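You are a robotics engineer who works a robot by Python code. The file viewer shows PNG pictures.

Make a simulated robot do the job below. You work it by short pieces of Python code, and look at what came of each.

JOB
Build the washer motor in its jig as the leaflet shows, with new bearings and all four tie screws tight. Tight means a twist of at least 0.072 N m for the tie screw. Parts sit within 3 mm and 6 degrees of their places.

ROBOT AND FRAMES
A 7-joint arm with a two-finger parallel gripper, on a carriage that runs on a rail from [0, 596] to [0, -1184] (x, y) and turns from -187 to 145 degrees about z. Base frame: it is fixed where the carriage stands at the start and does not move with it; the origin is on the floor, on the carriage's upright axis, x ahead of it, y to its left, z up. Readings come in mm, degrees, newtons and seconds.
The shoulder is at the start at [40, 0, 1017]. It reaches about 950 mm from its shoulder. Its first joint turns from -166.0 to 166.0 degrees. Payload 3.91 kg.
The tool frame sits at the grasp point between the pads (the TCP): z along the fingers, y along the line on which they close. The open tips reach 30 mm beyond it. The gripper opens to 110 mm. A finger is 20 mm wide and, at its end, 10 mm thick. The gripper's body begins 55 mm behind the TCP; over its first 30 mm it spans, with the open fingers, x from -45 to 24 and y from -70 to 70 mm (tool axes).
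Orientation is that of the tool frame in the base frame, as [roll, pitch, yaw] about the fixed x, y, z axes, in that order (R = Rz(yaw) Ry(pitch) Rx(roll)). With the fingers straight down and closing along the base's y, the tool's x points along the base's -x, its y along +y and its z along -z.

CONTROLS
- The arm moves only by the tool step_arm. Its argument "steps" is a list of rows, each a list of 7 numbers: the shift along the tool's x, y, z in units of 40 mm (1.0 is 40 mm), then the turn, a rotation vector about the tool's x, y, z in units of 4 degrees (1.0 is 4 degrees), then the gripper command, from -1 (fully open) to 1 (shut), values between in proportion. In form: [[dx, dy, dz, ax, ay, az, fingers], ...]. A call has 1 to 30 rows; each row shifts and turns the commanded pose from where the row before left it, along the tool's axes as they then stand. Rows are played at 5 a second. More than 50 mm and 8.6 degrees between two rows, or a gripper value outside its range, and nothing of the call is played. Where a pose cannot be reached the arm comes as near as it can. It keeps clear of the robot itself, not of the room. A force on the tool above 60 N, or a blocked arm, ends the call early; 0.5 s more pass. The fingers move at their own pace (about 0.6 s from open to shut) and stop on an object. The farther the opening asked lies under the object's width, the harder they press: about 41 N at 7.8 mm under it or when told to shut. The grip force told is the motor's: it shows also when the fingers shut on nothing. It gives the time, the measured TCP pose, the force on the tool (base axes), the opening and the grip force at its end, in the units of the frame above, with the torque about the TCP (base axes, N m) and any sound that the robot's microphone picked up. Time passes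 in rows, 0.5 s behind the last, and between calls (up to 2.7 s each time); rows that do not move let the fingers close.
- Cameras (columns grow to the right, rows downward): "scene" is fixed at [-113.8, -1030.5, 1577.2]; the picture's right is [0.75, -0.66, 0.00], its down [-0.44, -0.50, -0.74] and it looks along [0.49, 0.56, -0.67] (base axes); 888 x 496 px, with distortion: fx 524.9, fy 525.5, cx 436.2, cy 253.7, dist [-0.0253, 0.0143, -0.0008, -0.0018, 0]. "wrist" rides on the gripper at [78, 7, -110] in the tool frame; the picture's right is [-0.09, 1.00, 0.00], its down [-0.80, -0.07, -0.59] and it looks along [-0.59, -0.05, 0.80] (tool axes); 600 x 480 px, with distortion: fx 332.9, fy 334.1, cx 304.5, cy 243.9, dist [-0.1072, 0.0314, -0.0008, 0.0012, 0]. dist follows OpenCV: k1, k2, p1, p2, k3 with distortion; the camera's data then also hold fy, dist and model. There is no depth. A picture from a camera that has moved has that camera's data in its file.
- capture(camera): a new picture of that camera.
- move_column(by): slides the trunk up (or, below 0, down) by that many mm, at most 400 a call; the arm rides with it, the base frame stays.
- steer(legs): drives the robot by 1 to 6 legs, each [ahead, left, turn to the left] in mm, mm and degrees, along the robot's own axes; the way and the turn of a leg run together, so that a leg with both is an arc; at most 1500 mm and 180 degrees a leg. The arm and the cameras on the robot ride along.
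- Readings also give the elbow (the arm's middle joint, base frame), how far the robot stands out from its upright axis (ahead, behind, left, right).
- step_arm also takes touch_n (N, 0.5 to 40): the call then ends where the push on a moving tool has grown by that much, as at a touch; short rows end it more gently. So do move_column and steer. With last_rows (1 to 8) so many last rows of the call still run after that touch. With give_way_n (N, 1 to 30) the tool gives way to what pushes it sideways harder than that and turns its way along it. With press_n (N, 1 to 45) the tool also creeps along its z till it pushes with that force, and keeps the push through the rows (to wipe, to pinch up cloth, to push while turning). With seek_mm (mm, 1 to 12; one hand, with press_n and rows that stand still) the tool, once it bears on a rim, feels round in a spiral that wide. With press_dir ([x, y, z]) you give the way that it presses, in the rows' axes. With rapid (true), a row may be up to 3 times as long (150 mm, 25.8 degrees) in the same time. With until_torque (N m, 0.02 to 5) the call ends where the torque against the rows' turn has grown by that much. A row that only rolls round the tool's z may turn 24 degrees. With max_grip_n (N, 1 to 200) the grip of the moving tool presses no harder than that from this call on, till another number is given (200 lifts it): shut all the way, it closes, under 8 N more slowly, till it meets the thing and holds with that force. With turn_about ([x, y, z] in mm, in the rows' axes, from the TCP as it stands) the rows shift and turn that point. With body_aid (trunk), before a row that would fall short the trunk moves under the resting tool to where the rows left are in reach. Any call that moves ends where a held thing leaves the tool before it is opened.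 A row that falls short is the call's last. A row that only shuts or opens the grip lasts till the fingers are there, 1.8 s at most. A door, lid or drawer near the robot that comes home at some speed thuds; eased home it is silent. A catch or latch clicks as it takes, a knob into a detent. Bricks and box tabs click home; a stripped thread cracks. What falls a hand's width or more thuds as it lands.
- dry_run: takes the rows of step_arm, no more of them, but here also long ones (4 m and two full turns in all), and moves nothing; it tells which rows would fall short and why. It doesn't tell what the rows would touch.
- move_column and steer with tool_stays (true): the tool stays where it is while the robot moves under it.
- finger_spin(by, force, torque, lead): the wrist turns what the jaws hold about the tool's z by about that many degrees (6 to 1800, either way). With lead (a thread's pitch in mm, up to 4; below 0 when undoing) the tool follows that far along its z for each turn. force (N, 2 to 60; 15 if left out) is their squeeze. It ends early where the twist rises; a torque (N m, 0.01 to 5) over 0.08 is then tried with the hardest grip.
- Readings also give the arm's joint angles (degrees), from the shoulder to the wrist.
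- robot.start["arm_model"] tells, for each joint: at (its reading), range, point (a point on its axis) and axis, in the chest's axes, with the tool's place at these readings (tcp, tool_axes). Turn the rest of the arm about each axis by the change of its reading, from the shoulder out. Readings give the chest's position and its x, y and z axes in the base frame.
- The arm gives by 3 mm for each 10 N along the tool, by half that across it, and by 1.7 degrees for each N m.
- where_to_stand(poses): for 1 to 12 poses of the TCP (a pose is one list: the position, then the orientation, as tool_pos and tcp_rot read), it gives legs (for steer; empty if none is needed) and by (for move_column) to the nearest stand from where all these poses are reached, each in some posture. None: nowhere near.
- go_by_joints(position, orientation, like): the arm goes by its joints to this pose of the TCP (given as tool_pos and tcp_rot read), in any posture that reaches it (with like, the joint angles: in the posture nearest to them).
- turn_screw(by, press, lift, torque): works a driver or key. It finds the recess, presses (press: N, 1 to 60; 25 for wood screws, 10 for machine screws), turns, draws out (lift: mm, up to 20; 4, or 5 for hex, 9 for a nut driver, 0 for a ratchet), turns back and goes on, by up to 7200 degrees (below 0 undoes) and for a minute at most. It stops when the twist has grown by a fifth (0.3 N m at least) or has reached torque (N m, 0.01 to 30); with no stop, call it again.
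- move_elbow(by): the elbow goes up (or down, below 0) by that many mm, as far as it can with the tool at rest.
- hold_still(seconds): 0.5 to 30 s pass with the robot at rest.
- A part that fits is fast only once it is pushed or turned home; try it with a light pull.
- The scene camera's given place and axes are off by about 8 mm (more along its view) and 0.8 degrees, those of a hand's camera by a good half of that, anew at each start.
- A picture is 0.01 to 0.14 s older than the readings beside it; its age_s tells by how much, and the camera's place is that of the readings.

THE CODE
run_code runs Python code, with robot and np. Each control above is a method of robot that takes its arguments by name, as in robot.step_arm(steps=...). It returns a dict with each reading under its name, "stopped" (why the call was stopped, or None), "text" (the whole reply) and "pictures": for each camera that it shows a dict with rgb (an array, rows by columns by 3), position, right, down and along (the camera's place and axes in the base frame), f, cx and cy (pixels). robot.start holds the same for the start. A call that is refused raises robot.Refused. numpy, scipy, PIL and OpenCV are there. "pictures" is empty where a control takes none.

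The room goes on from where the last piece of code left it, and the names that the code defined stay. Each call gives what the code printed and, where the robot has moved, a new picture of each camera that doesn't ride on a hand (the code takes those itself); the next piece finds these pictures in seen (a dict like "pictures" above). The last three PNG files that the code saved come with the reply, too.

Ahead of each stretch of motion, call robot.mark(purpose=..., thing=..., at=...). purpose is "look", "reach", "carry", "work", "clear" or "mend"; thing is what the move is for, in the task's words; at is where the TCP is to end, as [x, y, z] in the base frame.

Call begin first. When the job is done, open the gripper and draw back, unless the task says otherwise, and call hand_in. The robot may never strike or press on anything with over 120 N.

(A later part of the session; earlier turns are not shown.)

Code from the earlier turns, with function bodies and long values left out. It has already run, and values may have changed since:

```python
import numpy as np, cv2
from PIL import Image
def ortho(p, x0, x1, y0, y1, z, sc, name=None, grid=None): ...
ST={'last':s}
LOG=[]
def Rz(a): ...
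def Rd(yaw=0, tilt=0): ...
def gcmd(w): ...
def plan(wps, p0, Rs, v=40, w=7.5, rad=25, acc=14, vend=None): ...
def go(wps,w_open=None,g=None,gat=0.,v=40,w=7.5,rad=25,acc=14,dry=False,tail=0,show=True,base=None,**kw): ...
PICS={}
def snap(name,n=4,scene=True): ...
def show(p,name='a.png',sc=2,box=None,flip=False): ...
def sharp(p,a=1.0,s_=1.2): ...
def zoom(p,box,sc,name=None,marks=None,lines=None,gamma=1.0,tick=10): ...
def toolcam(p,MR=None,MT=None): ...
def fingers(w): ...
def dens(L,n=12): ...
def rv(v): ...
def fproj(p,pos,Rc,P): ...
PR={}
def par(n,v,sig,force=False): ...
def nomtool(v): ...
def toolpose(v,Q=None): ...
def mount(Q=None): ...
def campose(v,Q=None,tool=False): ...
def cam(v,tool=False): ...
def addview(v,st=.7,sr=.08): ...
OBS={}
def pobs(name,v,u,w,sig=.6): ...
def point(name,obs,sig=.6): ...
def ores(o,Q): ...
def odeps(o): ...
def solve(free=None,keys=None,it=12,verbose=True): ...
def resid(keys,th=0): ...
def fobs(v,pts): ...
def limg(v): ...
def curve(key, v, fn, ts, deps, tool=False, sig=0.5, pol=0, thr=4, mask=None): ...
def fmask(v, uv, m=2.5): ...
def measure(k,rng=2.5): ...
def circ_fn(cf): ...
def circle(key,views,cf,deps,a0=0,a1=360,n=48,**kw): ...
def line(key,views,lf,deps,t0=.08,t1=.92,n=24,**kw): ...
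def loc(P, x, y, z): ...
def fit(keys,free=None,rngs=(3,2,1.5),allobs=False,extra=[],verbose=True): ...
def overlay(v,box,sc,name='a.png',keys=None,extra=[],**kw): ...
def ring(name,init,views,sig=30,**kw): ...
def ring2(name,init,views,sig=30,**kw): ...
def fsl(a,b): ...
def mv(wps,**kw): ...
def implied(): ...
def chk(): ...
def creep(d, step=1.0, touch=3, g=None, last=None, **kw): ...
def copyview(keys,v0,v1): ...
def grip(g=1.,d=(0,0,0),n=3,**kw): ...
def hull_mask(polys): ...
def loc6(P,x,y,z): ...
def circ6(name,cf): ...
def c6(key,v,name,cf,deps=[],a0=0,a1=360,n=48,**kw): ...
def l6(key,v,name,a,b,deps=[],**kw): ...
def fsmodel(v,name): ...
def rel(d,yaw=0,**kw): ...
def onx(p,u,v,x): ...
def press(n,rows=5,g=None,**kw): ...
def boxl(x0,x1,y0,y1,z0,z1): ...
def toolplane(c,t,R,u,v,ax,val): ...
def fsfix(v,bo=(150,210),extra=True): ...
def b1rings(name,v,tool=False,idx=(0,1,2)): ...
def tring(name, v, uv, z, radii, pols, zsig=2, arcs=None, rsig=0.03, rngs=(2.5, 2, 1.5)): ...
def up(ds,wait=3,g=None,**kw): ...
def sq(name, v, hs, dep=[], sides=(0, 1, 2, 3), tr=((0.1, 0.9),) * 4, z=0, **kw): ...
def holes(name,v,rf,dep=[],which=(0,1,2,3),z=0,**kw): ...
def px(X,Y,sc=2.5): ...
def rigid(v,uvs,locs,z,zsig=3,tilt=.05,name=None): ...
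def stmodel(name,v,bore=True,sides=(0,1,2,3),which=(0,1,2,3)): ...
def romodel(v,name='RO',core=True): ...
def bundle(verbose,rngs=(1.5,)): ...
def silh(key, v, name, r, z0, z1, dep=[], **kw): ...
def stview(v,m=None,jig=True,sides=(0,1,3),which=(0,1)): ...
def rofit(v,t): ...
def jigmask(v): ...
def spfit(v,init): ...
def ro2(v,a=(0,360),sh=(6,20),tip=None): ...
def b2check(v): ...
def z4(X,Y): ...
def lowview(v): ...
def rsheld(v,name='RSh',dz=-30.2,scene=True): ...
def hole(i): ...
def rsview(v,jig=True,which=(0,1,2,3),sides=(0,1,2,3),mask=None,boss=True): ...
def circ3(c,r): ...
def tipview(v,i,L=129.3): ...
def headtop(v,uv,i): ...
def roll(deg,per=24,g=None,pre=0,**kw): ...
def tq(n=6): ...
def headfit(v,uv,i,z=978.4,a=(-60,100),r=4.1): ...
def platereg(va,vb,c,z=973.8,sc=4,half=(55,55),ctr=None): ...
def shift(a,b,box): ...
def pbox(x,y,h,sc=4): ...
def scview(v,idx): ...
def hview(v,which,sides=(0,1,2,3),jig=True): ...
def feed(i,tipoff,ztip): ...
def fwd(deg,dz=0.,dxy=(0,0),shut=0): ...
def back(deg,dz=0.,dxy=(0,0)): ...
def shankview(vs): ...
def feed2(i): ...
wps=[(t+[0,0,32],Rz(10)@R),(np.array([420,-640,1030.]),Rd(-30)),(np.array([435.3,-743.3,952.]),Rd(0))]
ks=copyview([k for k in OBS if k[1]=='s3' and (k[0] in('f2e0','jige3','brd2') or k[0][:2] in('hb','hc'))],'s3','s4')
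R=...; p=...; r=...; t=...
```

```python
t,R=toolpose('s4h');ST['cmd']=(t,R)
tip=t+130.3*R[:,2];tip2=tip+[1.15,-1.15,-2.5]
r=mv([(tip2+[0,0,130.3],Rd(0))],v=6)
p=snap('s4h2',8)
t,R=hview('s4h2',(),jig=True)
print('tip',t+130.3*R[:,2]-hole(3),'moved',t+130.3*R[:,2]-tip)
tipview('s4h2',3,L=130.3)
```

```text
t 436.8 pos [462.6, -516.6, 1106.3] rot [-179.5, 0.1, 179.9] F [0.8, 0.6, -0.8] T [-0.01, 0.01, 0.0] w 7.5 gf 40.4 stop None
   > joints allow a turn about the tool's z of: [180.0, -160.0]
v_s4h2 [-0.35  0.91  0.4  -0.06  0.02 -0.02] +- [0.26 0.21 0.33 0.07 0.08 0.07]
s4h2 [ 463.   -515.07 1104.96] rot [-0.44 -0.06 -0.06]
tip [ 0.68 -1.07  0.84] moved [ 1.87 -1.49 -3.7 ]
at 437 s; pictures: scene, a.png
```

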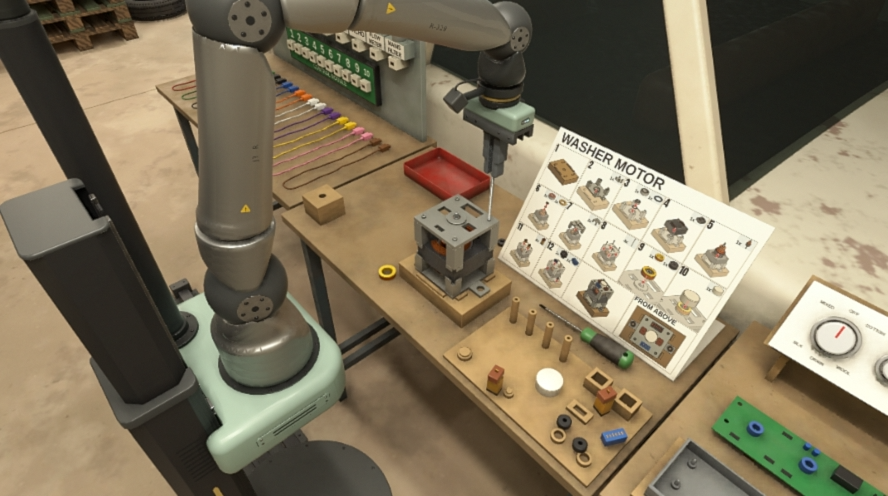

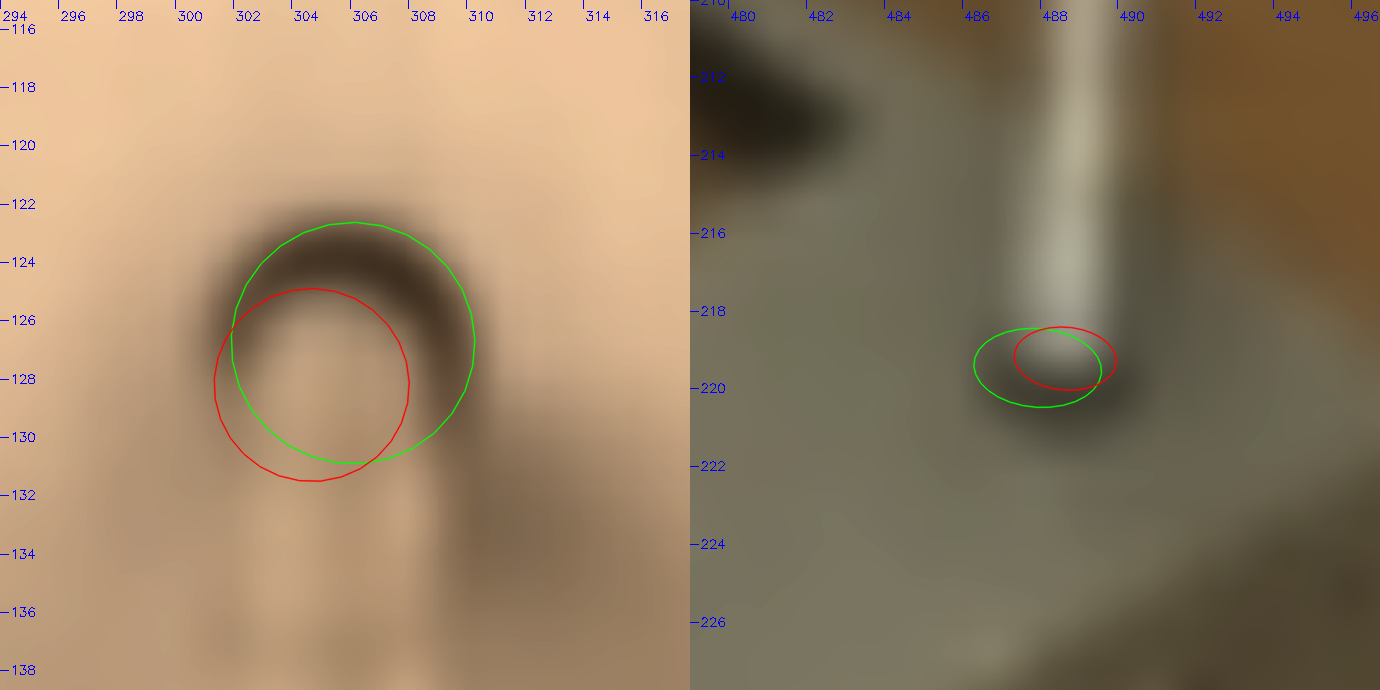

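```python
ST['cmd']=toolpose('s4h2')
r=creep([-0.5,0.3,0],step=2,touch=0)
r=feed2(3)
p=snap('s4i',8)
t,R=hview('s4i',(),jig=True)
print(t-hole(3), 'tips above plate',t[2]-30-973.8)
overlay('s4i',(100,0,600,300),2.5,'a.png')
```

```text
t 437.1 pos [462.5, -516.6, 1106.4] rot [-179.4, 0.1, 179.9] F [0.6, 0.2, -0.4] T [0.0, -0.01, -0.01] w 7.5 gf 40.9 stop None
   > joints allow a turn about the tool's z of: [180.0, -160.0]
t 438.7 pos [462.4, -518.4, 1097.7] rot [-179.4, 0.0, 179.9] F [-0.5, 0.4, -0.3] T [0.04, 0.0, 0.0] w 7.5 gf 41.2 stop None
   > joints allow a turn about the tool's z of: [180.0, -160.0]
t 442.3 pos [462.0, -518.7, 1019.7] rot [-179.4, 0.1, 179.9] F [0.0, -0.5, 0.1] T [0.0, -0.01, -0.04] w 7.5 gf 40.7 stop None
   > joints allow a turn about the tool's z of: [190.0, -170.0]
t 445.1 pos [462.9, -517.1, 1007.3] rot [179.8, 0.0, 179.9] F [0.1, 0.6, 0.4] T [0.07, -0.01, -0.01] w 7.8 gf 41.1 stop stopped in row 11: the force on the tool changed by as much as was asked; the commanded pose now lies on the row's line, as far along as the tool got
   > joints allow a turn about the tool's z of: [190.0, -170.0]
   > stopped in row 11: the force on the tool changed by as much as was asked; the commanded pose now lies on the row's line, as far along as the tool got
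v_s4i [-1.86  0.77  1.87 -0.07  0.03  0.05] +- [0.23 0.22 0.22 0.07 0.08 0.07]
s4i [ 460.86 -515.71 1009.59] rot [ 0.23 -0.08  0.08]
[-1.61 -0.71 35.77] tips above plate 5.793056309064809
at 445 s; pictures: scene, a.png
```

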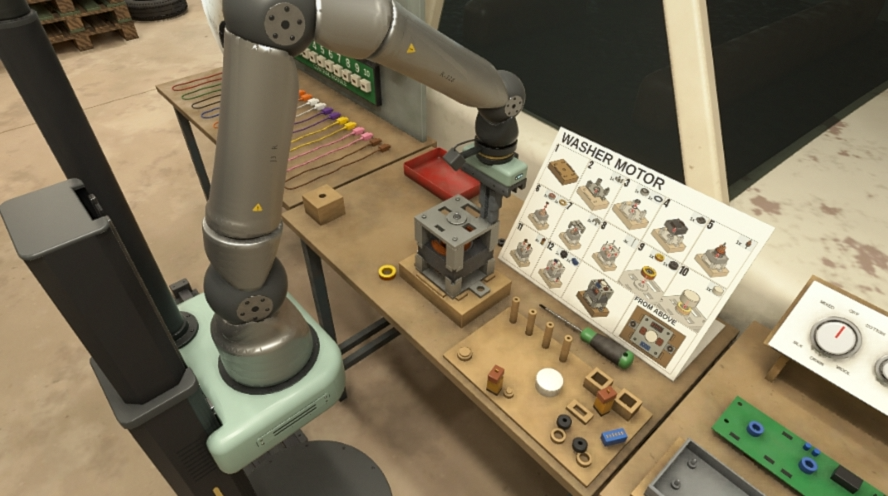

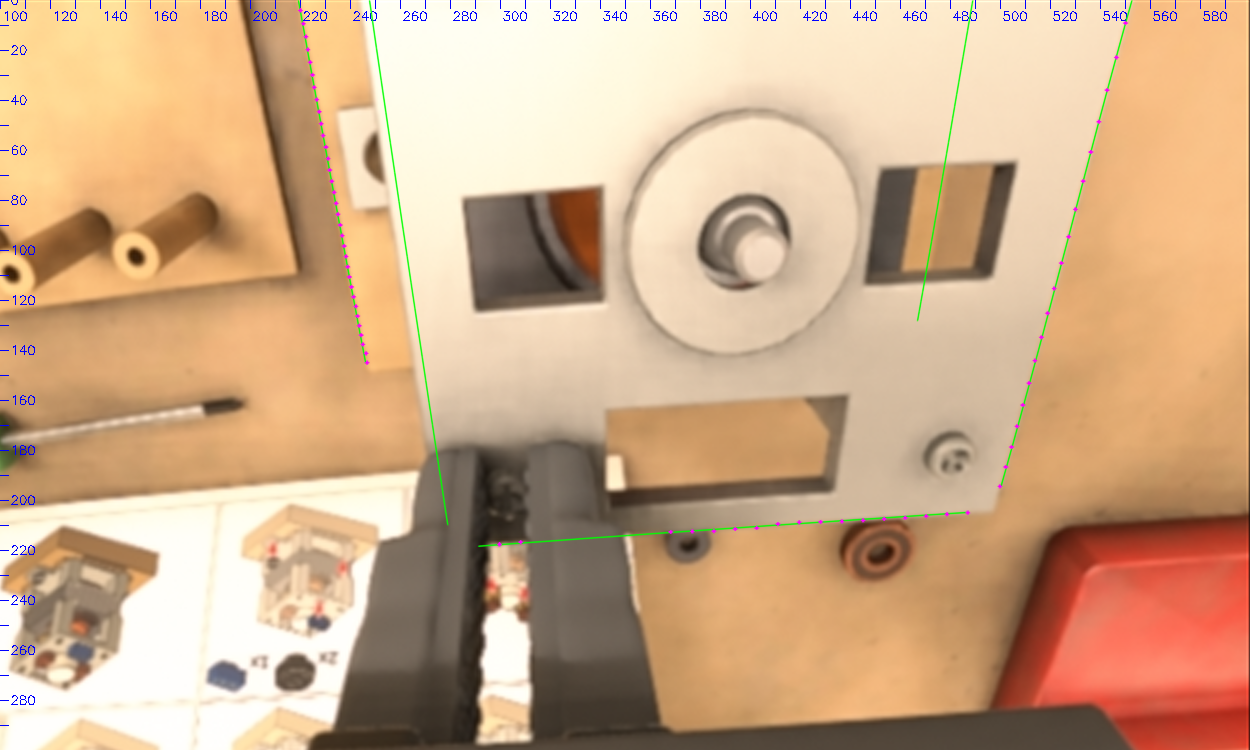

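```python
PR['v_s4i'][:]=[0,1.5,0,0,0,0]
ks=rsview('s4i',jig=True,which=())
fit(ks,free=['v_s4i'],rngs=(6,4,2.5,1.5));t,R=toolpose('s4i')
print(t,t-hole(3), 'tips above plate',t[2]-30-973.8)
overlay('s4i',(100,0,600,300),2.5,'a.png')
```

```text
v_s4i [-0.83  1.83  0.09  0.01  0.    0.04] +- [0.19 0.11 0.18 0.08 0.08 0.07]
[ 461.9  -514.64 1007.81] [-0.57  0.35 33.98] tips above plate 4.010866701657619
at 445 s; pictures: a.png
```

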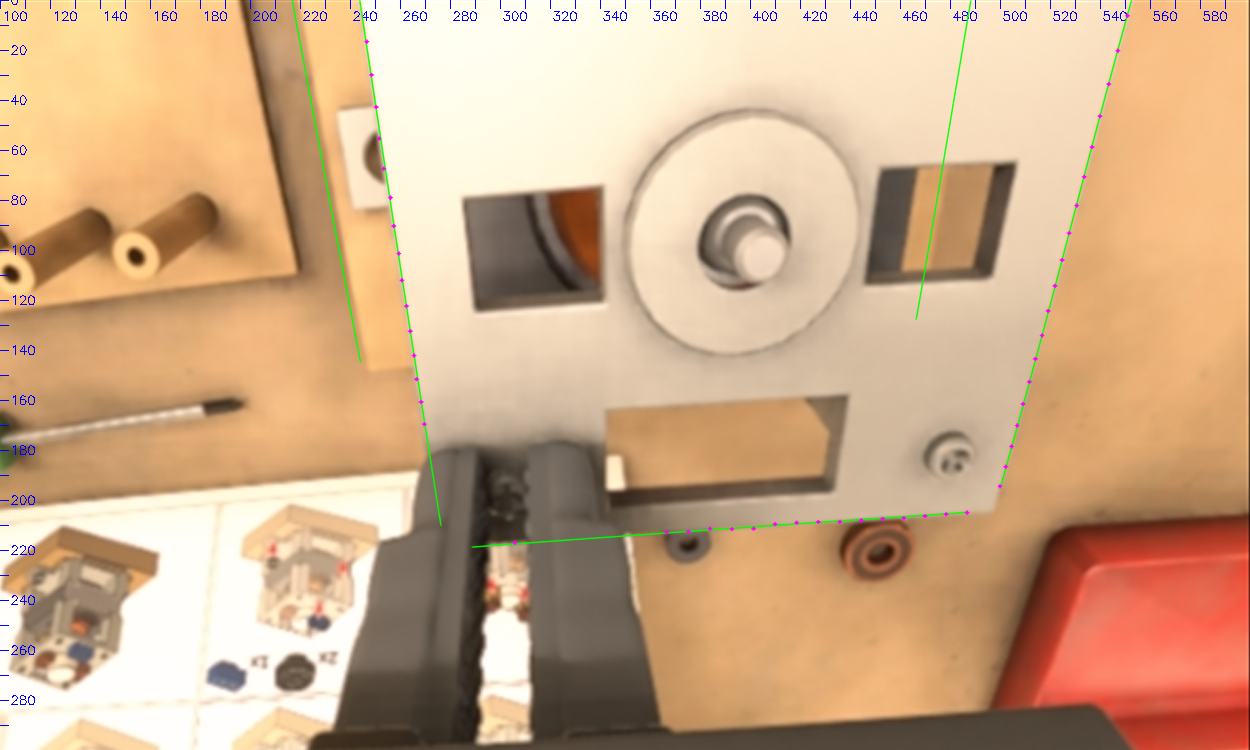

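```python
def sshift(va,vb,box):
    a,b=[cv2.resize(PICS[v]['rgb'][box[1]-6:box[3]+6,box[0]-6:box[2]+6],None,fx=4,fy=4,interpolation=cv2.INTER_CUBIC) for v in(va,vb)]
    s,cc=shift(a,b,(24,24,a.shape[1]-24,a.shape[0]-24));return np.round(s/4,2),round(cc,3)
for nm,box in dict(RSleft=(412,208,440,232),RSnear=(436,226,470,250),FSear=(466,278,492,298),FSpost=(440,276,466,298),FSleft=(412,250,430,280),jig=(440,300,480,326),jigL=(396,255,412,290)).items():
    print(nm,[sshift(a,b,box) for a,b in(('S_t0','S_s2'),('S_s2','S_s3'),('S_s3','S_s4'),('S_s4','S_s4h2'),('S_s4h2','S_s4i'))])
a=zoom(PICS['S_s4h2'],(395,185,520,330),6,None);b=zoom(PICS['S_s4i'],(395,185,520,330),6,None);Image.fromarray(np.hstack([a,b])).save('a.png')
```

```text
RSleft [(array([0.45, 0.23], dtype=float32), 0.867), (array([0.04, 0.06], dtype=float32), 0.998), (array([0.01, 0.18], dtype=float32), 0.983), (array([0.  , 0.03], dtype=float32), 0.997), (array([ 0.29, -0.03], dtype=float32), 0.992)]
RSnear [(array([-0.2 , -0.56], dtype=float32), 0.414), (array([0.01, 0.08], dtype=float32), 0.998), (array([-0.03,  0.05], dtype=float32), 0.997), (array([0.03, 0.04], dtype=float32), 0.997), (array([0.16, 0.03], dtype=float32), 0.997)]
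FSear [(array([0.05, 0.  ], dtype=float32), 0.987), (array([-0.  ,  0.09], dtype=float32), 0.993), (array([ 0.01, -0.01], dtype=float32), 0.993), (array([ 0.01, -0.01], dtype=float32), 0.996), (array([0.07, 0.14], dtype=float32), 0.99)]
FSpost [(array([0.13, 0.03], dtype=float32), 0.98), (array([ 0.  , -0.02], dtype=float32), 0.989), (array([-0.02,  0.04], dtype=float32), 0.99), (array([-0.05, -0.06], dtype=float32), 0.989), (array([-0.01, -0.03], dtype=float32), 0.993)]
FSleft [(array([ 0.01, -0.05], dtype=float32), 0.997), (array([0.09, 0.1 ], dtype=float32), 0.998), (array([-0.02,  0.  ], dtype=float32), 0.998), (array([-0.02, -0.01], dtype=float32), 0.995), (array([0.18, 0.03], dtype=float32), 0.995)]
jig [(array([0.05, 0.01], dtype=float32), 0.997), (array([0.01, 0.01], dtype=float32), 0.999), (array([-0.01, -0.02], dtype=float32), 0.999), (array([-0.03, -0.08], dtype=float32), 0.998), (array([0.  , 0.01], dtype=float32), 1.0)]
jigL [(array([0.19, 0.1 ], dtype=float32), 0.996), (array([0.14, 0.06], dtype=float32), 0.999), (array([-0.03,  0.  ], dtype=float32), 0.999), (array([-0.04,  0.02], dtype=float32), 0.997), (array([ 0.03, -0.01], dtype=float32), 0.999)]
at 445 s; pictures: a.png
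```

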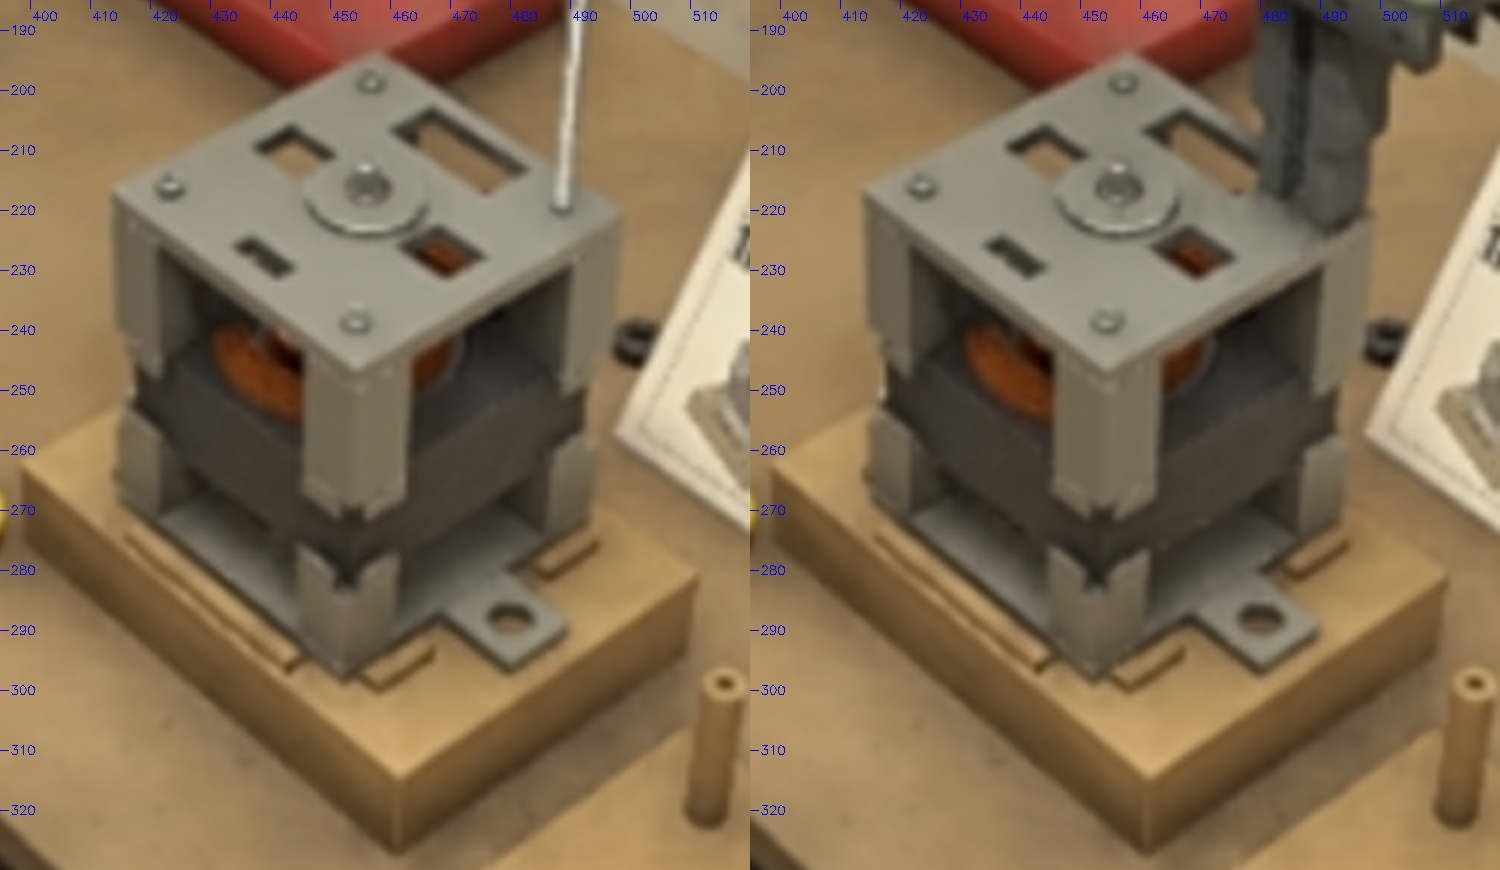

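```python
ST['cmd']=toolpose('s4i');q7=ST['last']['joint angles'][6]
robot.mark(purpose='work',thing='tie screw 4',at=[462.5,-515,1004.9])
r=fwd(156-q7,dz=0.7,dxy=(0.4,-0.3))
for b,dz in ((1.0,0.6),(0,0.5),(0,0.1),(0,0)):
    r=back(312,dz=b)
    r=fwd(312,dz=dz,shut=2)
p=snap('s4j',8,scene=False)
r=back(312)
print(ST['cmd'][0])
p=snap('s4k',8,scene=False)
Image.fromarray(np.hstack([zoom(PICS[v],(200,100,420,300),4,None,tick=20) for v in('s4j','s4k')])).save('a.png')
```

```text
fwd 167.0 t 446.8 pos [462.8, -517.1, 1006.9] F [-4.2, 3.8, 0.7] Tz 0.02 w 7.8 q7 151.2  []
back 312 t 450.9 pos [463.1, -517.2, 1007.2] F [-0.1, 0.8, -0.1] w 15.8 q7 -152.3 
fwd 312 t 454.7 pos [463.3, -516.3, 1005.8] F [-0.7, 3.9, -0.3] Tz 0.01 w 7.6 q7 150.4  []
back 312 t 458.4 pos [463.1, -518.7, 1006.2] F [0.3, -0.2, 0.8] w 16.1 q7 -151.7 
fwd 312 t 462.1 pos [463.5, -516.7, 1005.5] F [-1.5, 2.9, -0.4] Tz 0.02 w 7.4 q7 150.8  []
back 312 t 465.6 pos [464.0, -518.0, 1004.8] F [-0.4, 0.2, -0.6] w 15.3 q7 -152.6 
fwd 312 t 469.2 pos [463.7, -515.6, 1005.7] F [0.0, 3.8, 0.3] Tz 0.02 w 7.1 q7 150.5  []
back 312 t 472.9 pos [462.6, -516.6, 1005.6] F [0.3, 0.3, -0.2] w 15.3 q7 -152.4 
fwd 312 t 476.6 pos [462.7, -517.0, 1005.4] F [1.2, 2.8, -0.1] Tz 0.02 w 7.1 q7 150.6  []
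back 312 t 480.1 pos [462.5, -517.4, 1006.3] F [0.8, 0.0, -0.6] w 15.1 q7 -152.1 
[ 462.3  -514.94 1004.91]
at 480 s; pictures: scene, a.png
```

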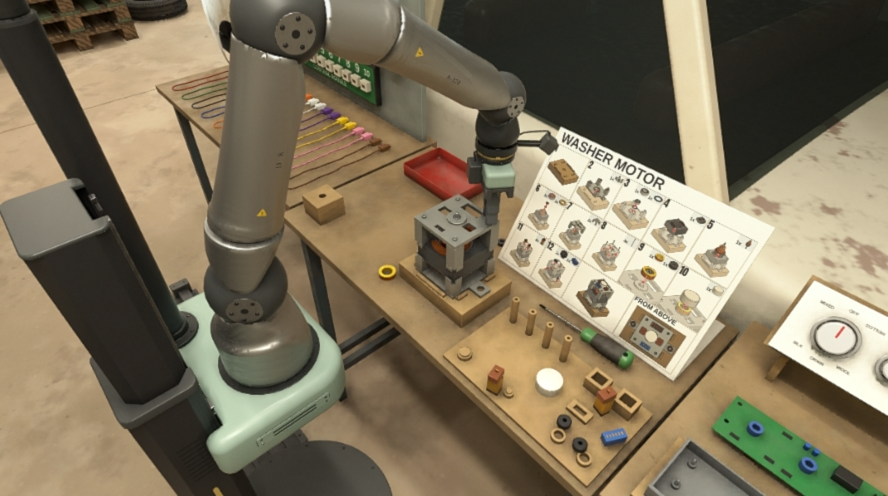

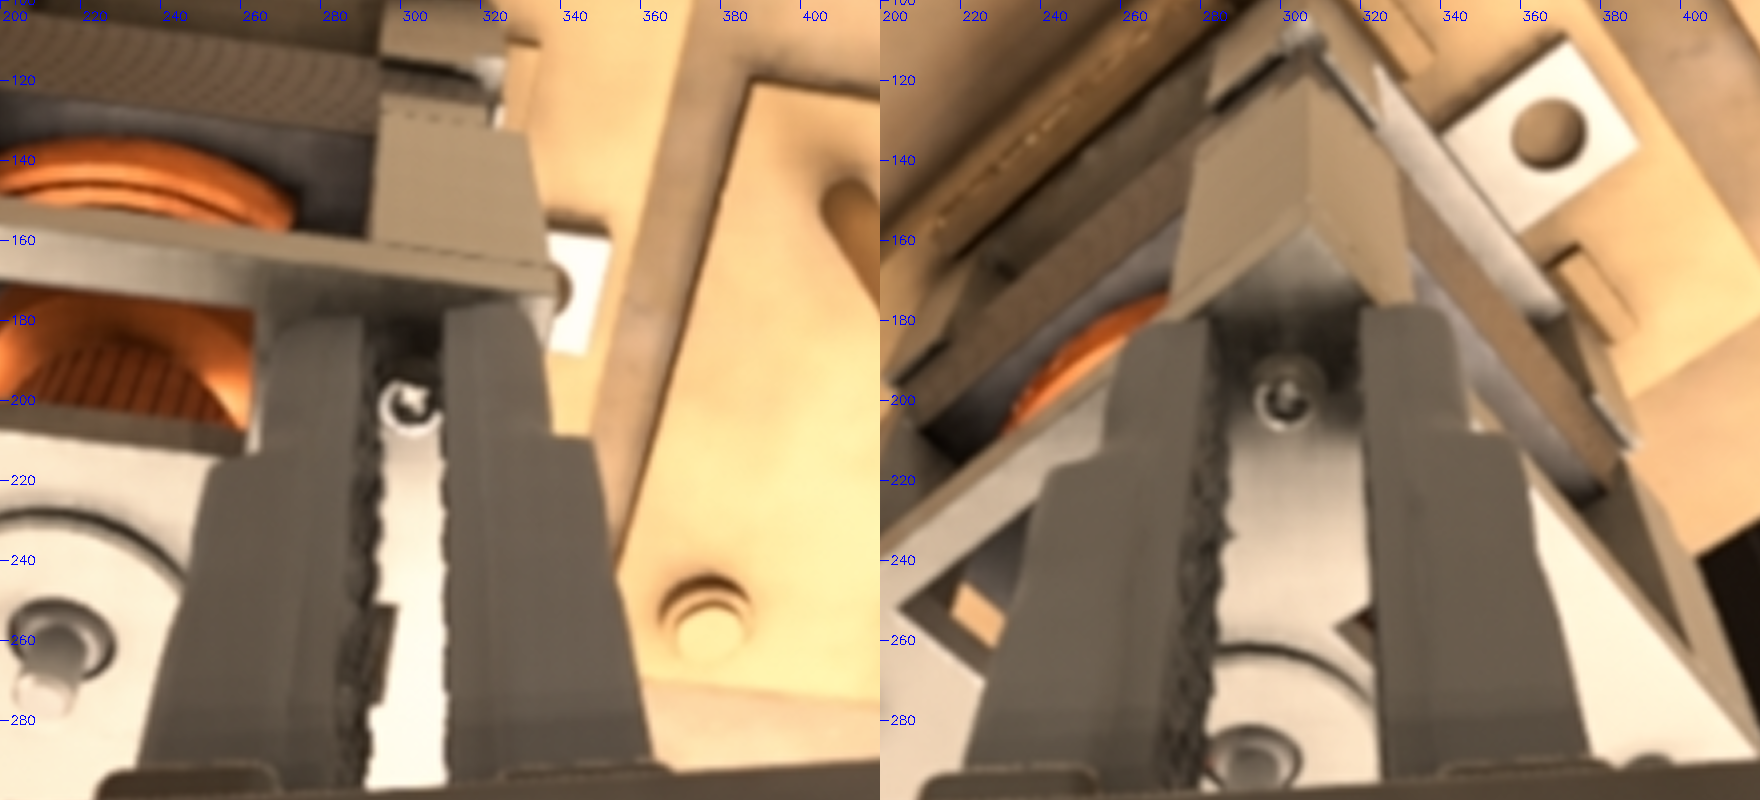

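```python
r=grip(1.0,d=(0,0.6,0),n=2)
r=roll(232,8,until_torque=0.10)
snap('s4l',8,scene=False);zoom(PICS['s4l'],(270,170,335,230),10,'a.png')
```

```text
t 480.8 pos [462.8, -516.9, 1006.1] rot [179.8, 0.2, -35.0] F [-1.6, 0.2, 0.5] T [0.03, 0.05, 0.04] w 7.4 gf 41.2 stop None
   > joints allow a turn about the tool's z of: [360.0, -20.0]
t 488.8 pos [462.5, -516.0, 1006.6] rot [-179.7, 0.1, 92.8] F [-4.3, -1.4, 0.2] T [0.01, 0.06, 0.07] w 7.1 gf 41.1 stop None
   > joints allow a turn about the tool's z of: [100.0, -250.0]
   q7 73.5
at 489 s; pictures: scene, a.png
```

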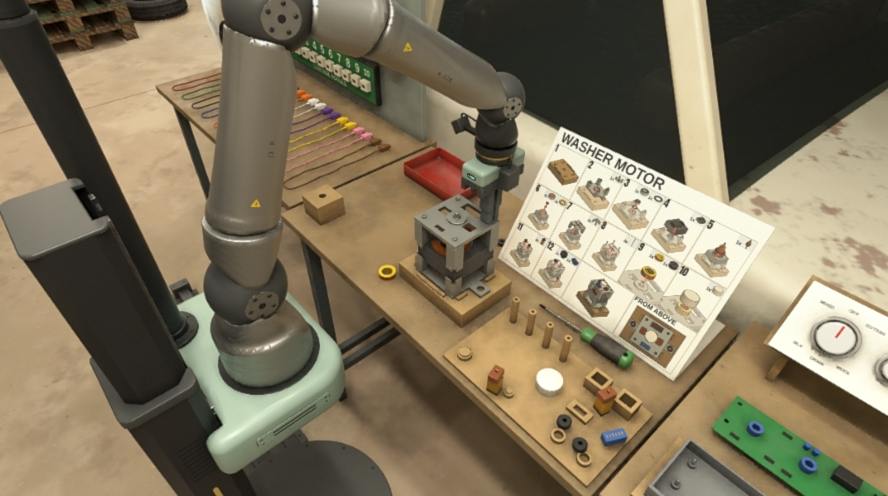

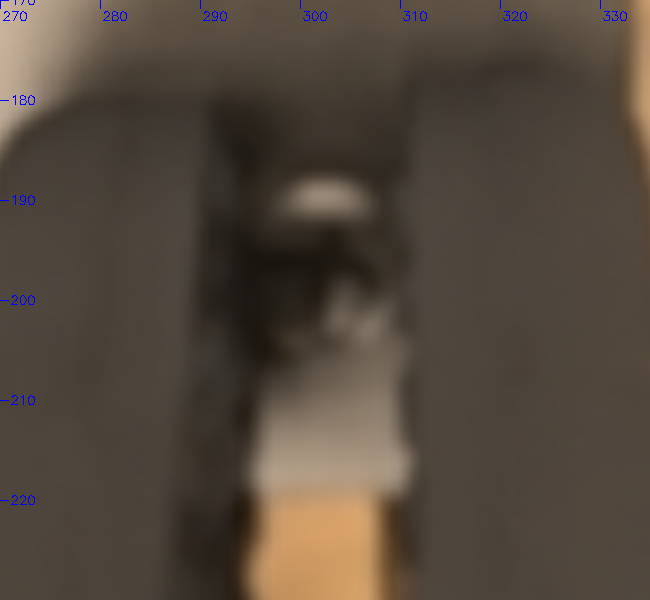

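```python
for v in ['s4j','s4k','s4l']:
    addview(v);PR['v_'+v][:]=[0,1,0,0,0,0]
    ks=rsview(v,jig=False,which=())
    fit(ks,free=['v_'+v],rngs=(5,3,2,1.5));t,R=toolpose(v)
    print(v,t,t-hole(3), 'tips above plate',t[2]-30-973.8,np.degrees(R[:2,2]))
overlay('s4l',(0,0,600,330),2.2,'a.png')
```

```text
v_s4j [ 0.29  1.86  1.04  0.05 -0.    0.03] +- [0.27 0.37 0.56 0.08 0.08 0.07]
s4j [ 463.42 -514.83 1006.01] [ 0.95  0.16 32.18] tips above plate 2.209840085027963 [ 0.06 -0.19]
v_s4k [-0.    1.68  0.24  0.01  0.    0.02] +- [0.14 0.16 0.3  0.08 0.08 0.07]
s4k [ 462.22 -515.37 1005.85] [-0.25 -0.38 32.02] tips above plate 2.047427913837737 [-0.09 -0.09]
v_s4l [-1.47  1.74  0.36  0.05  0.03  0.01] +- [0.11 0.19 0.2  0.08 0.08 0.07]
s4l [ 462.03 -515.6  1005.18] [-0.44 -0.61 31.35] tips above plate 1.3759108129912647 [-0.13 -0.1 ]
at 489 s; pictures: a.png
```

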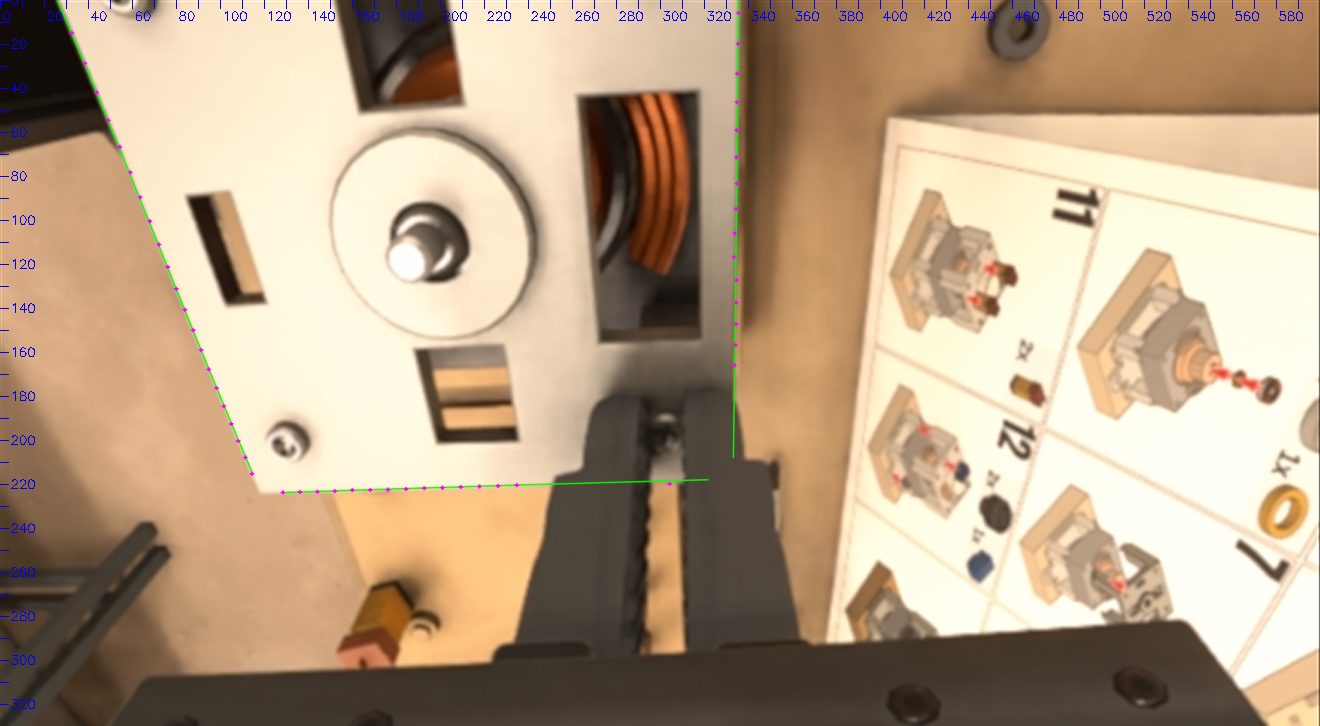

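```python
ST['cmd']=toolpose('s4l')
r=fwd(16,dz=0.6,dxy=(-0.6,-0.1))
robot.hold_still(seconds=0.5)
r=roll(18,3,until_torque=0.08)
robot.hold_still(seconds=0.5)
if r['stopped']: r=roll(18,3,until_torque=0.09)
else: r=roll(18,3,until_torque=0.065)
```

```text
fwd 16 t 489.3 pos [462.1, -515.6, 1006.6] F [-1.2, -0.3, -0.5] Tz 0.07 w 7.8 q7 88.7  []
t 492.1 pos [462.2, -515.6, 1006.6] rot [-179.7, 0.2, 59.0] F [-4.0, 0.2, 1.3] T [-0.01, 0.1, -0.01] w 7.3 gf 40.9 stop None
   > joints allow a turn about the tool's z of: [70.0, -290.0]
   q7 106.3
t 494.1 pos [461.4, -516.5, 1006.1] rot [-179.8, 0.2, 47.1] F [-0.5, -0.3, 0.0] T [0.04, 0.04, -0.02] w 7.7 gf 41.4 stop stopped in row 6: the torque grew by the amount asked; the commanded pose is now the measured one
   > joints allow a turn about the tool's z of: [60.0, -300.0]
   > stopped in row 6: the torque grew by the amount asked; the commanded pose is now the measured one
   q7 117.6
at 494 s; pictures: scene
```

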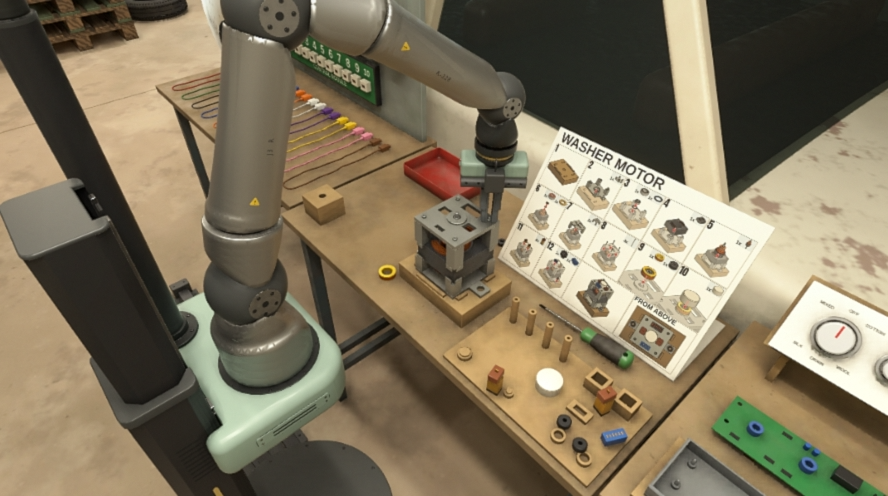

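```python
snap('s4m',8,scene=False);v='s4m'
addview(v);PR['v_'+v][:]=[0,1,0,0,0,0];ks=rsview(v,jig=False,which=());fit(ks,free=['v_'+v],rngs=(5,3,2,1.5));t,R=toolpose(v);print(t-hole(3),t[2]-1003.8)
W=[(l['time'],l['mean force'][2] if 'mean force' in l else l['wrist_force'][2],l['grip_width']) for l in LOG if 'wrist_force' in l and l['time']<160]
print([(a,round(b,1),c) for a,b,c in W if abs(b)>1.5])
```

```text
v_s4m [-0.02  2.59 -0.34  0.04 -0.06  0.03] +- [0.14 0.12 0.21 0.08 0.07 0.07]
[-0.28  0.23 31.58] 1.6115427368808923
[(19.3, -4.7, 45.7), (20.2, -4.2, 45.7), (22.4, -1.9, 45.7), (23.6, 5.6, 45.7), (24.3, 2.1, 53.3), (33.0, 2.5, 33.2), (52.9, 22.4, 33.7), (67.8, -20.0, 103.9), (68.6, -20.1, 103.9), (72.6, -19.0, 103.9), (87.0, -14.3, 39.4), (88.6, -14.8, 39.4), (89.4, -14.8, 39.4), (95.1, -11.8, 39.4), (96.3, 6.0, 39.4), (96.8, -6.3, 39.4), (115.4, 1.6, 20.9), (131.5, 17.3, 30.5), (145.5, -4.3, 37.6), (146.4, -3.4, 37.6), (150.6, -2.6, 37.6), (151.8, 12.3, 37.6), (153.0, 2.5, 47.5)]
at 494 s; pictures: none, as the robot has not moved
```

```python
tot=0
for ds in ([1.5,1.5],[1.5],[1.5]):
    r=up(ds,wait=2);tot+=sum(ds);print('   total',tot)
    if r['grip_width']<5 or r['mean force'][2]>-tot*3.33*.6: break
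r=robot.hold_still(seconds=0.5);print(r['mean force'],r['grip_width'])
r=robot.hold_still(seconds=0.5);print(r['mean force'],r['grip_width'])
```

```text
t 495.0 pos [461.4, -516.5, 1006.1] rot [-179.8, 0.2, 47.1] F [-0.3, -0.6, -5.7] T [0.01, -0.02, 0.01] w 7.7 gf 41.2 stop None
   > mean force: [-0.57, 0.25, -5.55]
   > joints allow a turn about the tool's z of: [60.0, -300.0]
   total 3.0
[-0.51, 0.22, -6.37] 7.7
[-1.02, -0.17, -6.31] 7.7
at 496 s; pictures: scene
```

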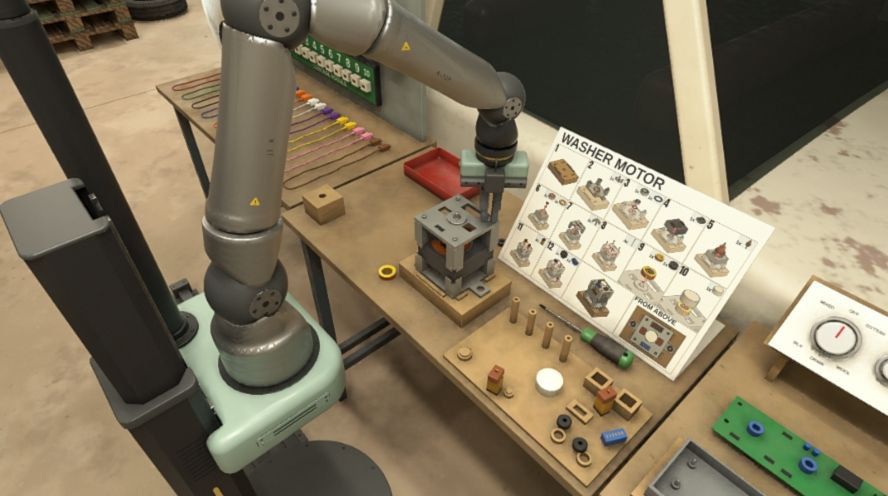

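```python
prev=6.3
for ds in ([1.5],[1.2],[1.2],[1.2]):
    r=up(ds,wait=3);tot+=sum(ds);f=-r['mean force'][2];print('   total',tot,f)
    if r['grip_width']<5 or f<prev-1 or f>20.5: break
    prev=f
```

```text
t 496.9 pos [461.4, -516.5, 1006.1] rot [-179.7, 0.2, 47.2] F [-1.1, 0.4, -9.2] T [-0.01, 0.02, -0.01] w 7.7 gf 40.9 stop None
   > mean force: [-1.0, 0.12, -9.57]
   > joints allow a turn about the tool's z of: [60.0, -300.0]
   total 4.5 9.57
t 497.8 pos [461.4, -516.5, 1006.1] rot [-179.7, 0.3, 47.2] F [-1.5, -0.3, -12.5] T [0.02, 0.07, 0.04] w 7.7 gf 41.3 stop None
   > mean force: [-1.3, 0.13, -12.59]
   > joints allow a turn about the tool's z of: [60.0, -300.0]
   total 5.7 12.59
t 498.8 pos [462.5, -516.7, 1015.3] rot [-179.8, 0.2, 47.2] F [-0.6, 0.7, -0.6] T [-0.01, 0.0, -0.01] w 0.0 gf 30.2 stop stopped in row 3: the held thing left the tool; the commanded pose is now the measured one
   > mean force: [-0.02, 0.86, 0.67]
   > joints allow a turn about the tool's z of: [60.0, -300.0]
   > stopped in row 3: the held thing left the tool; the commanded pose is now the measured one
   total 6.9 -0.67
at 499 s; pictures: scene
```

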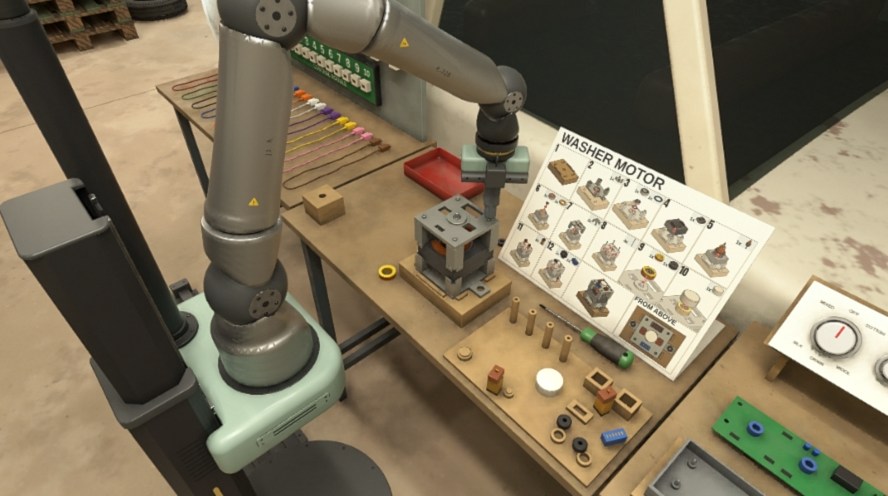

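```python
p=snap('d0',8)
am=robot.start['arm_model']
print(am.keys() if isinstance(am,dict) else am)
print(am)
ims=[]
for v in ['s1','s2','s3','s3i','s2h']:
    ims.append(ortho(cam(v),470,560,-860,-610,815,5,grid=10))
Image.fromarray(np.vstack(ims[:4])).save('a.png')
zoom(PICS['S_d0'],(525,285,690,400),8,'b.png')
```

```text
dict_keys(['at', 'range', 'point', 'axis', 'slides', 'tcp', 'tool_axes'])
{'at': [102.29, 5.27, 6.89, 103.36, -0.67, 71.41, -95.22], 'range': [[-164.0, 164.0], [-84.0, 118.0], [-147.0, 147.0], [2.0, 147.0], [-164.0, 164.0], [-115.0, 115.0], [-172.0, 172.0]], 'point': [[40.0, 0.0, -160.0], [40.0, 0.0, 0.0], [37.8, -10.2, 113.5], [29.0, -71.6, 374.9], [17.6, -192.3, 374.0], [-3.5, -423.4, 296.0], [-3.5, -423.4, 226.0]], 'axis': [[0.0, 0.0, -1.0], [0.9771, -0.2129, 0.0], [-0.0196, -0.0898, 0.9958], [0.9954, -0.0947, 0.011], [-0.0862, -0.9439, -0.3188], [0.9959, -0.091, 0.0], [0.0, 0.0, -1.0]], 'slides': [False, False, False, False, False, False, False], 'tcp': [-3.5, -423.4, 91.0], 'tool_axes': [[-1.0, 0.0, 0.0], [0.0, 1.0, 0.0], [0.0, 0.0, -1.0]]}
at 499 s; pictures: a.png, b.png
```

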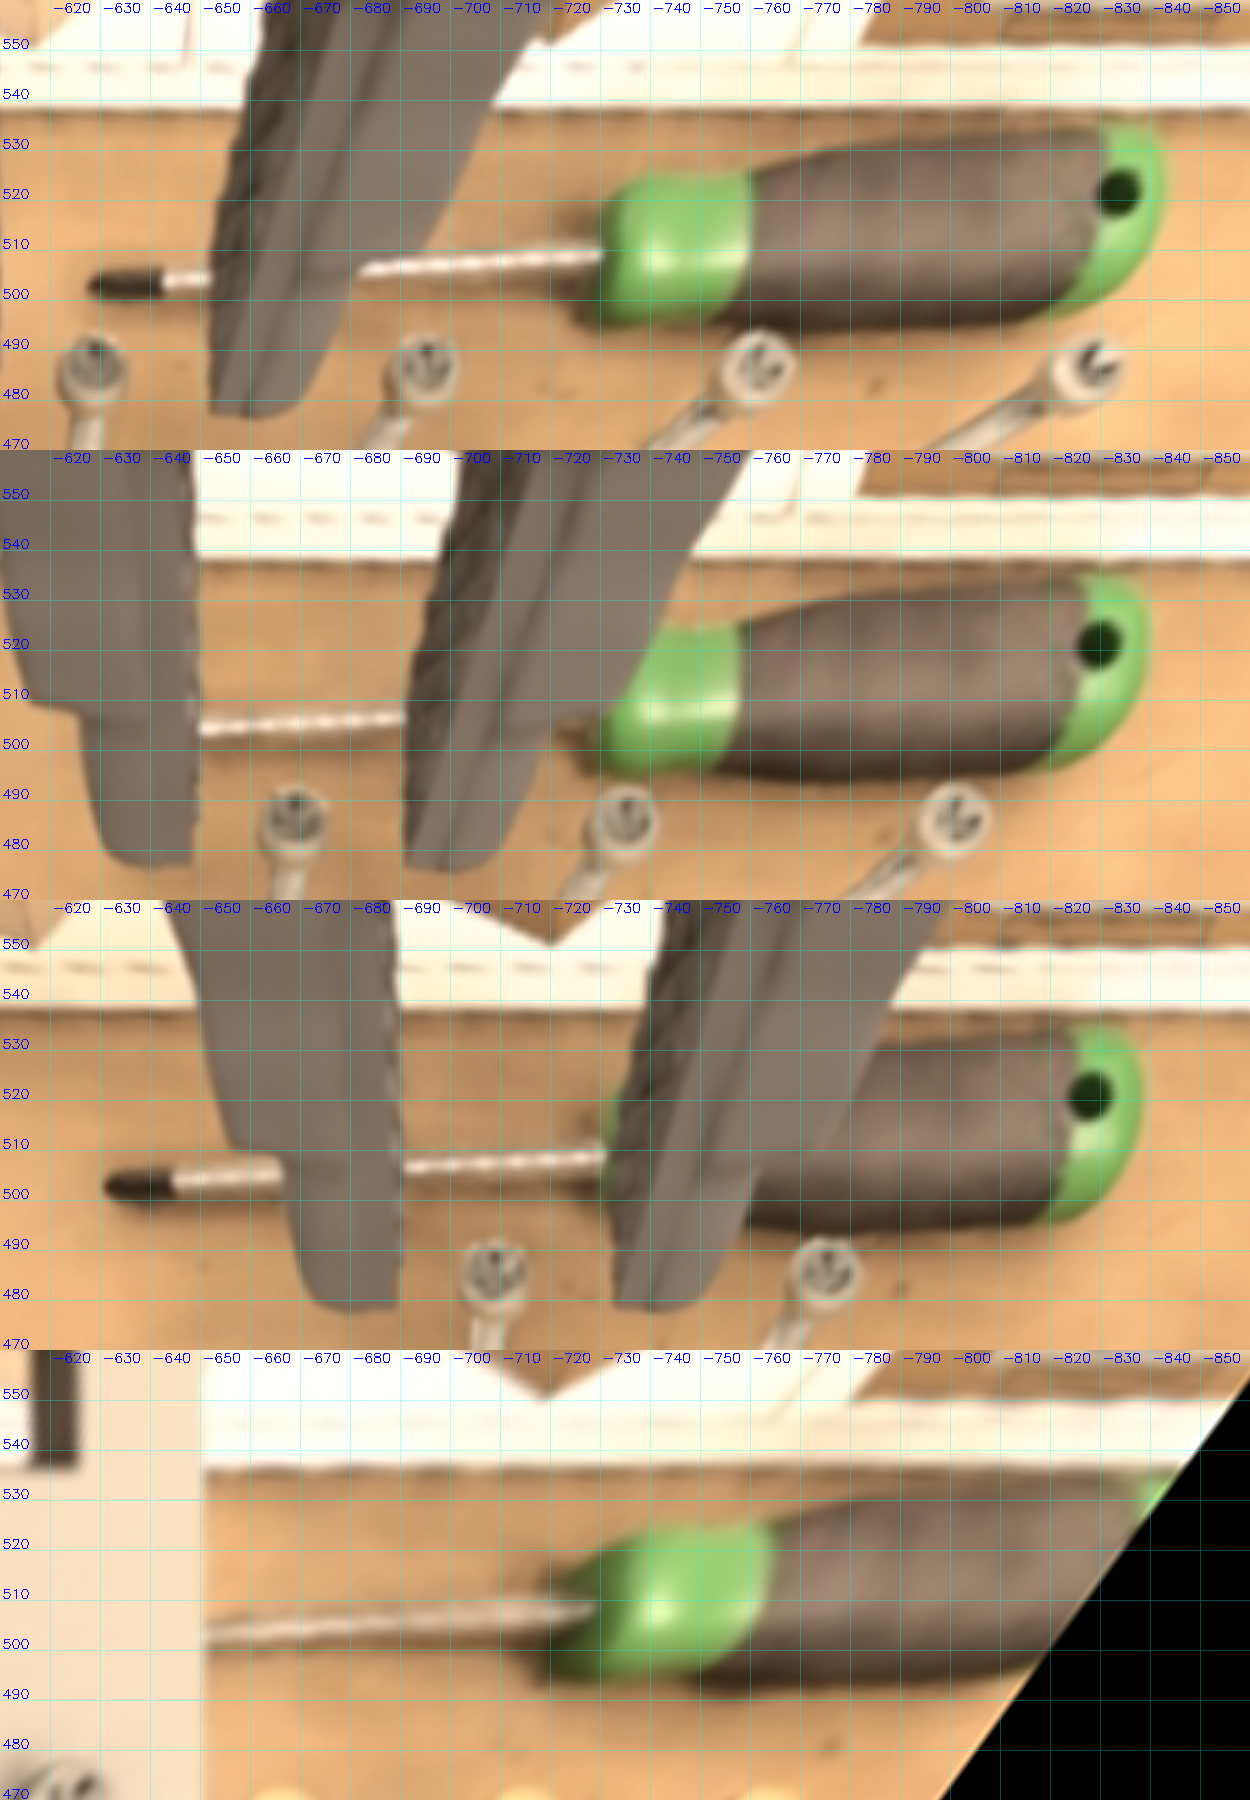

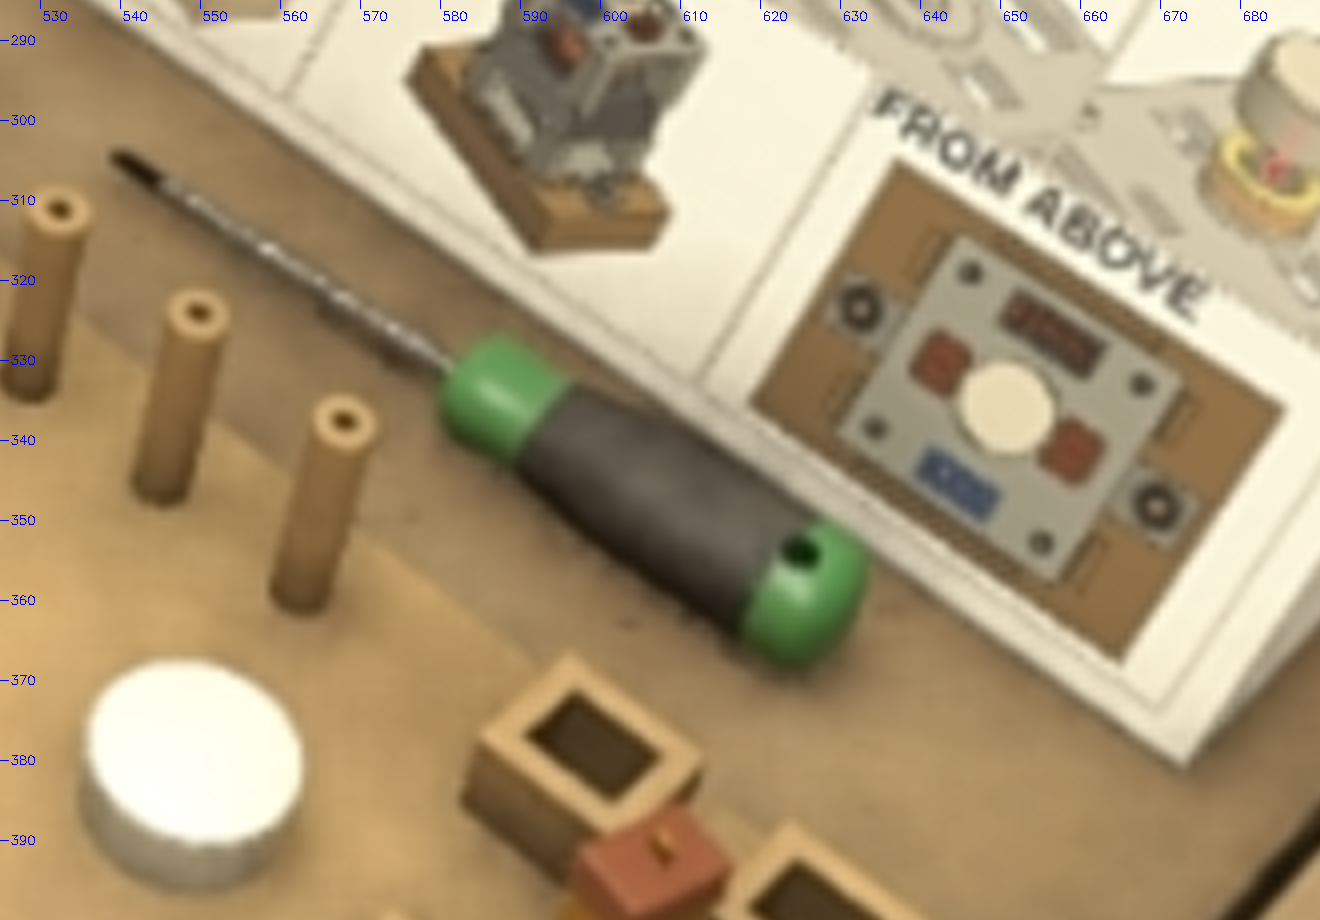

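```python
Image.fromarray(np.vstack([zoom(PICS['s1'],(70,190,320,265),6,None),zoom(PICS['s3'],(160,180,410,255),6,None),zoom(PICS['s2h'],(0,120,250,180),6,None)])).save('a.png')
```

```text
at 499 s; pictures: a.png
```

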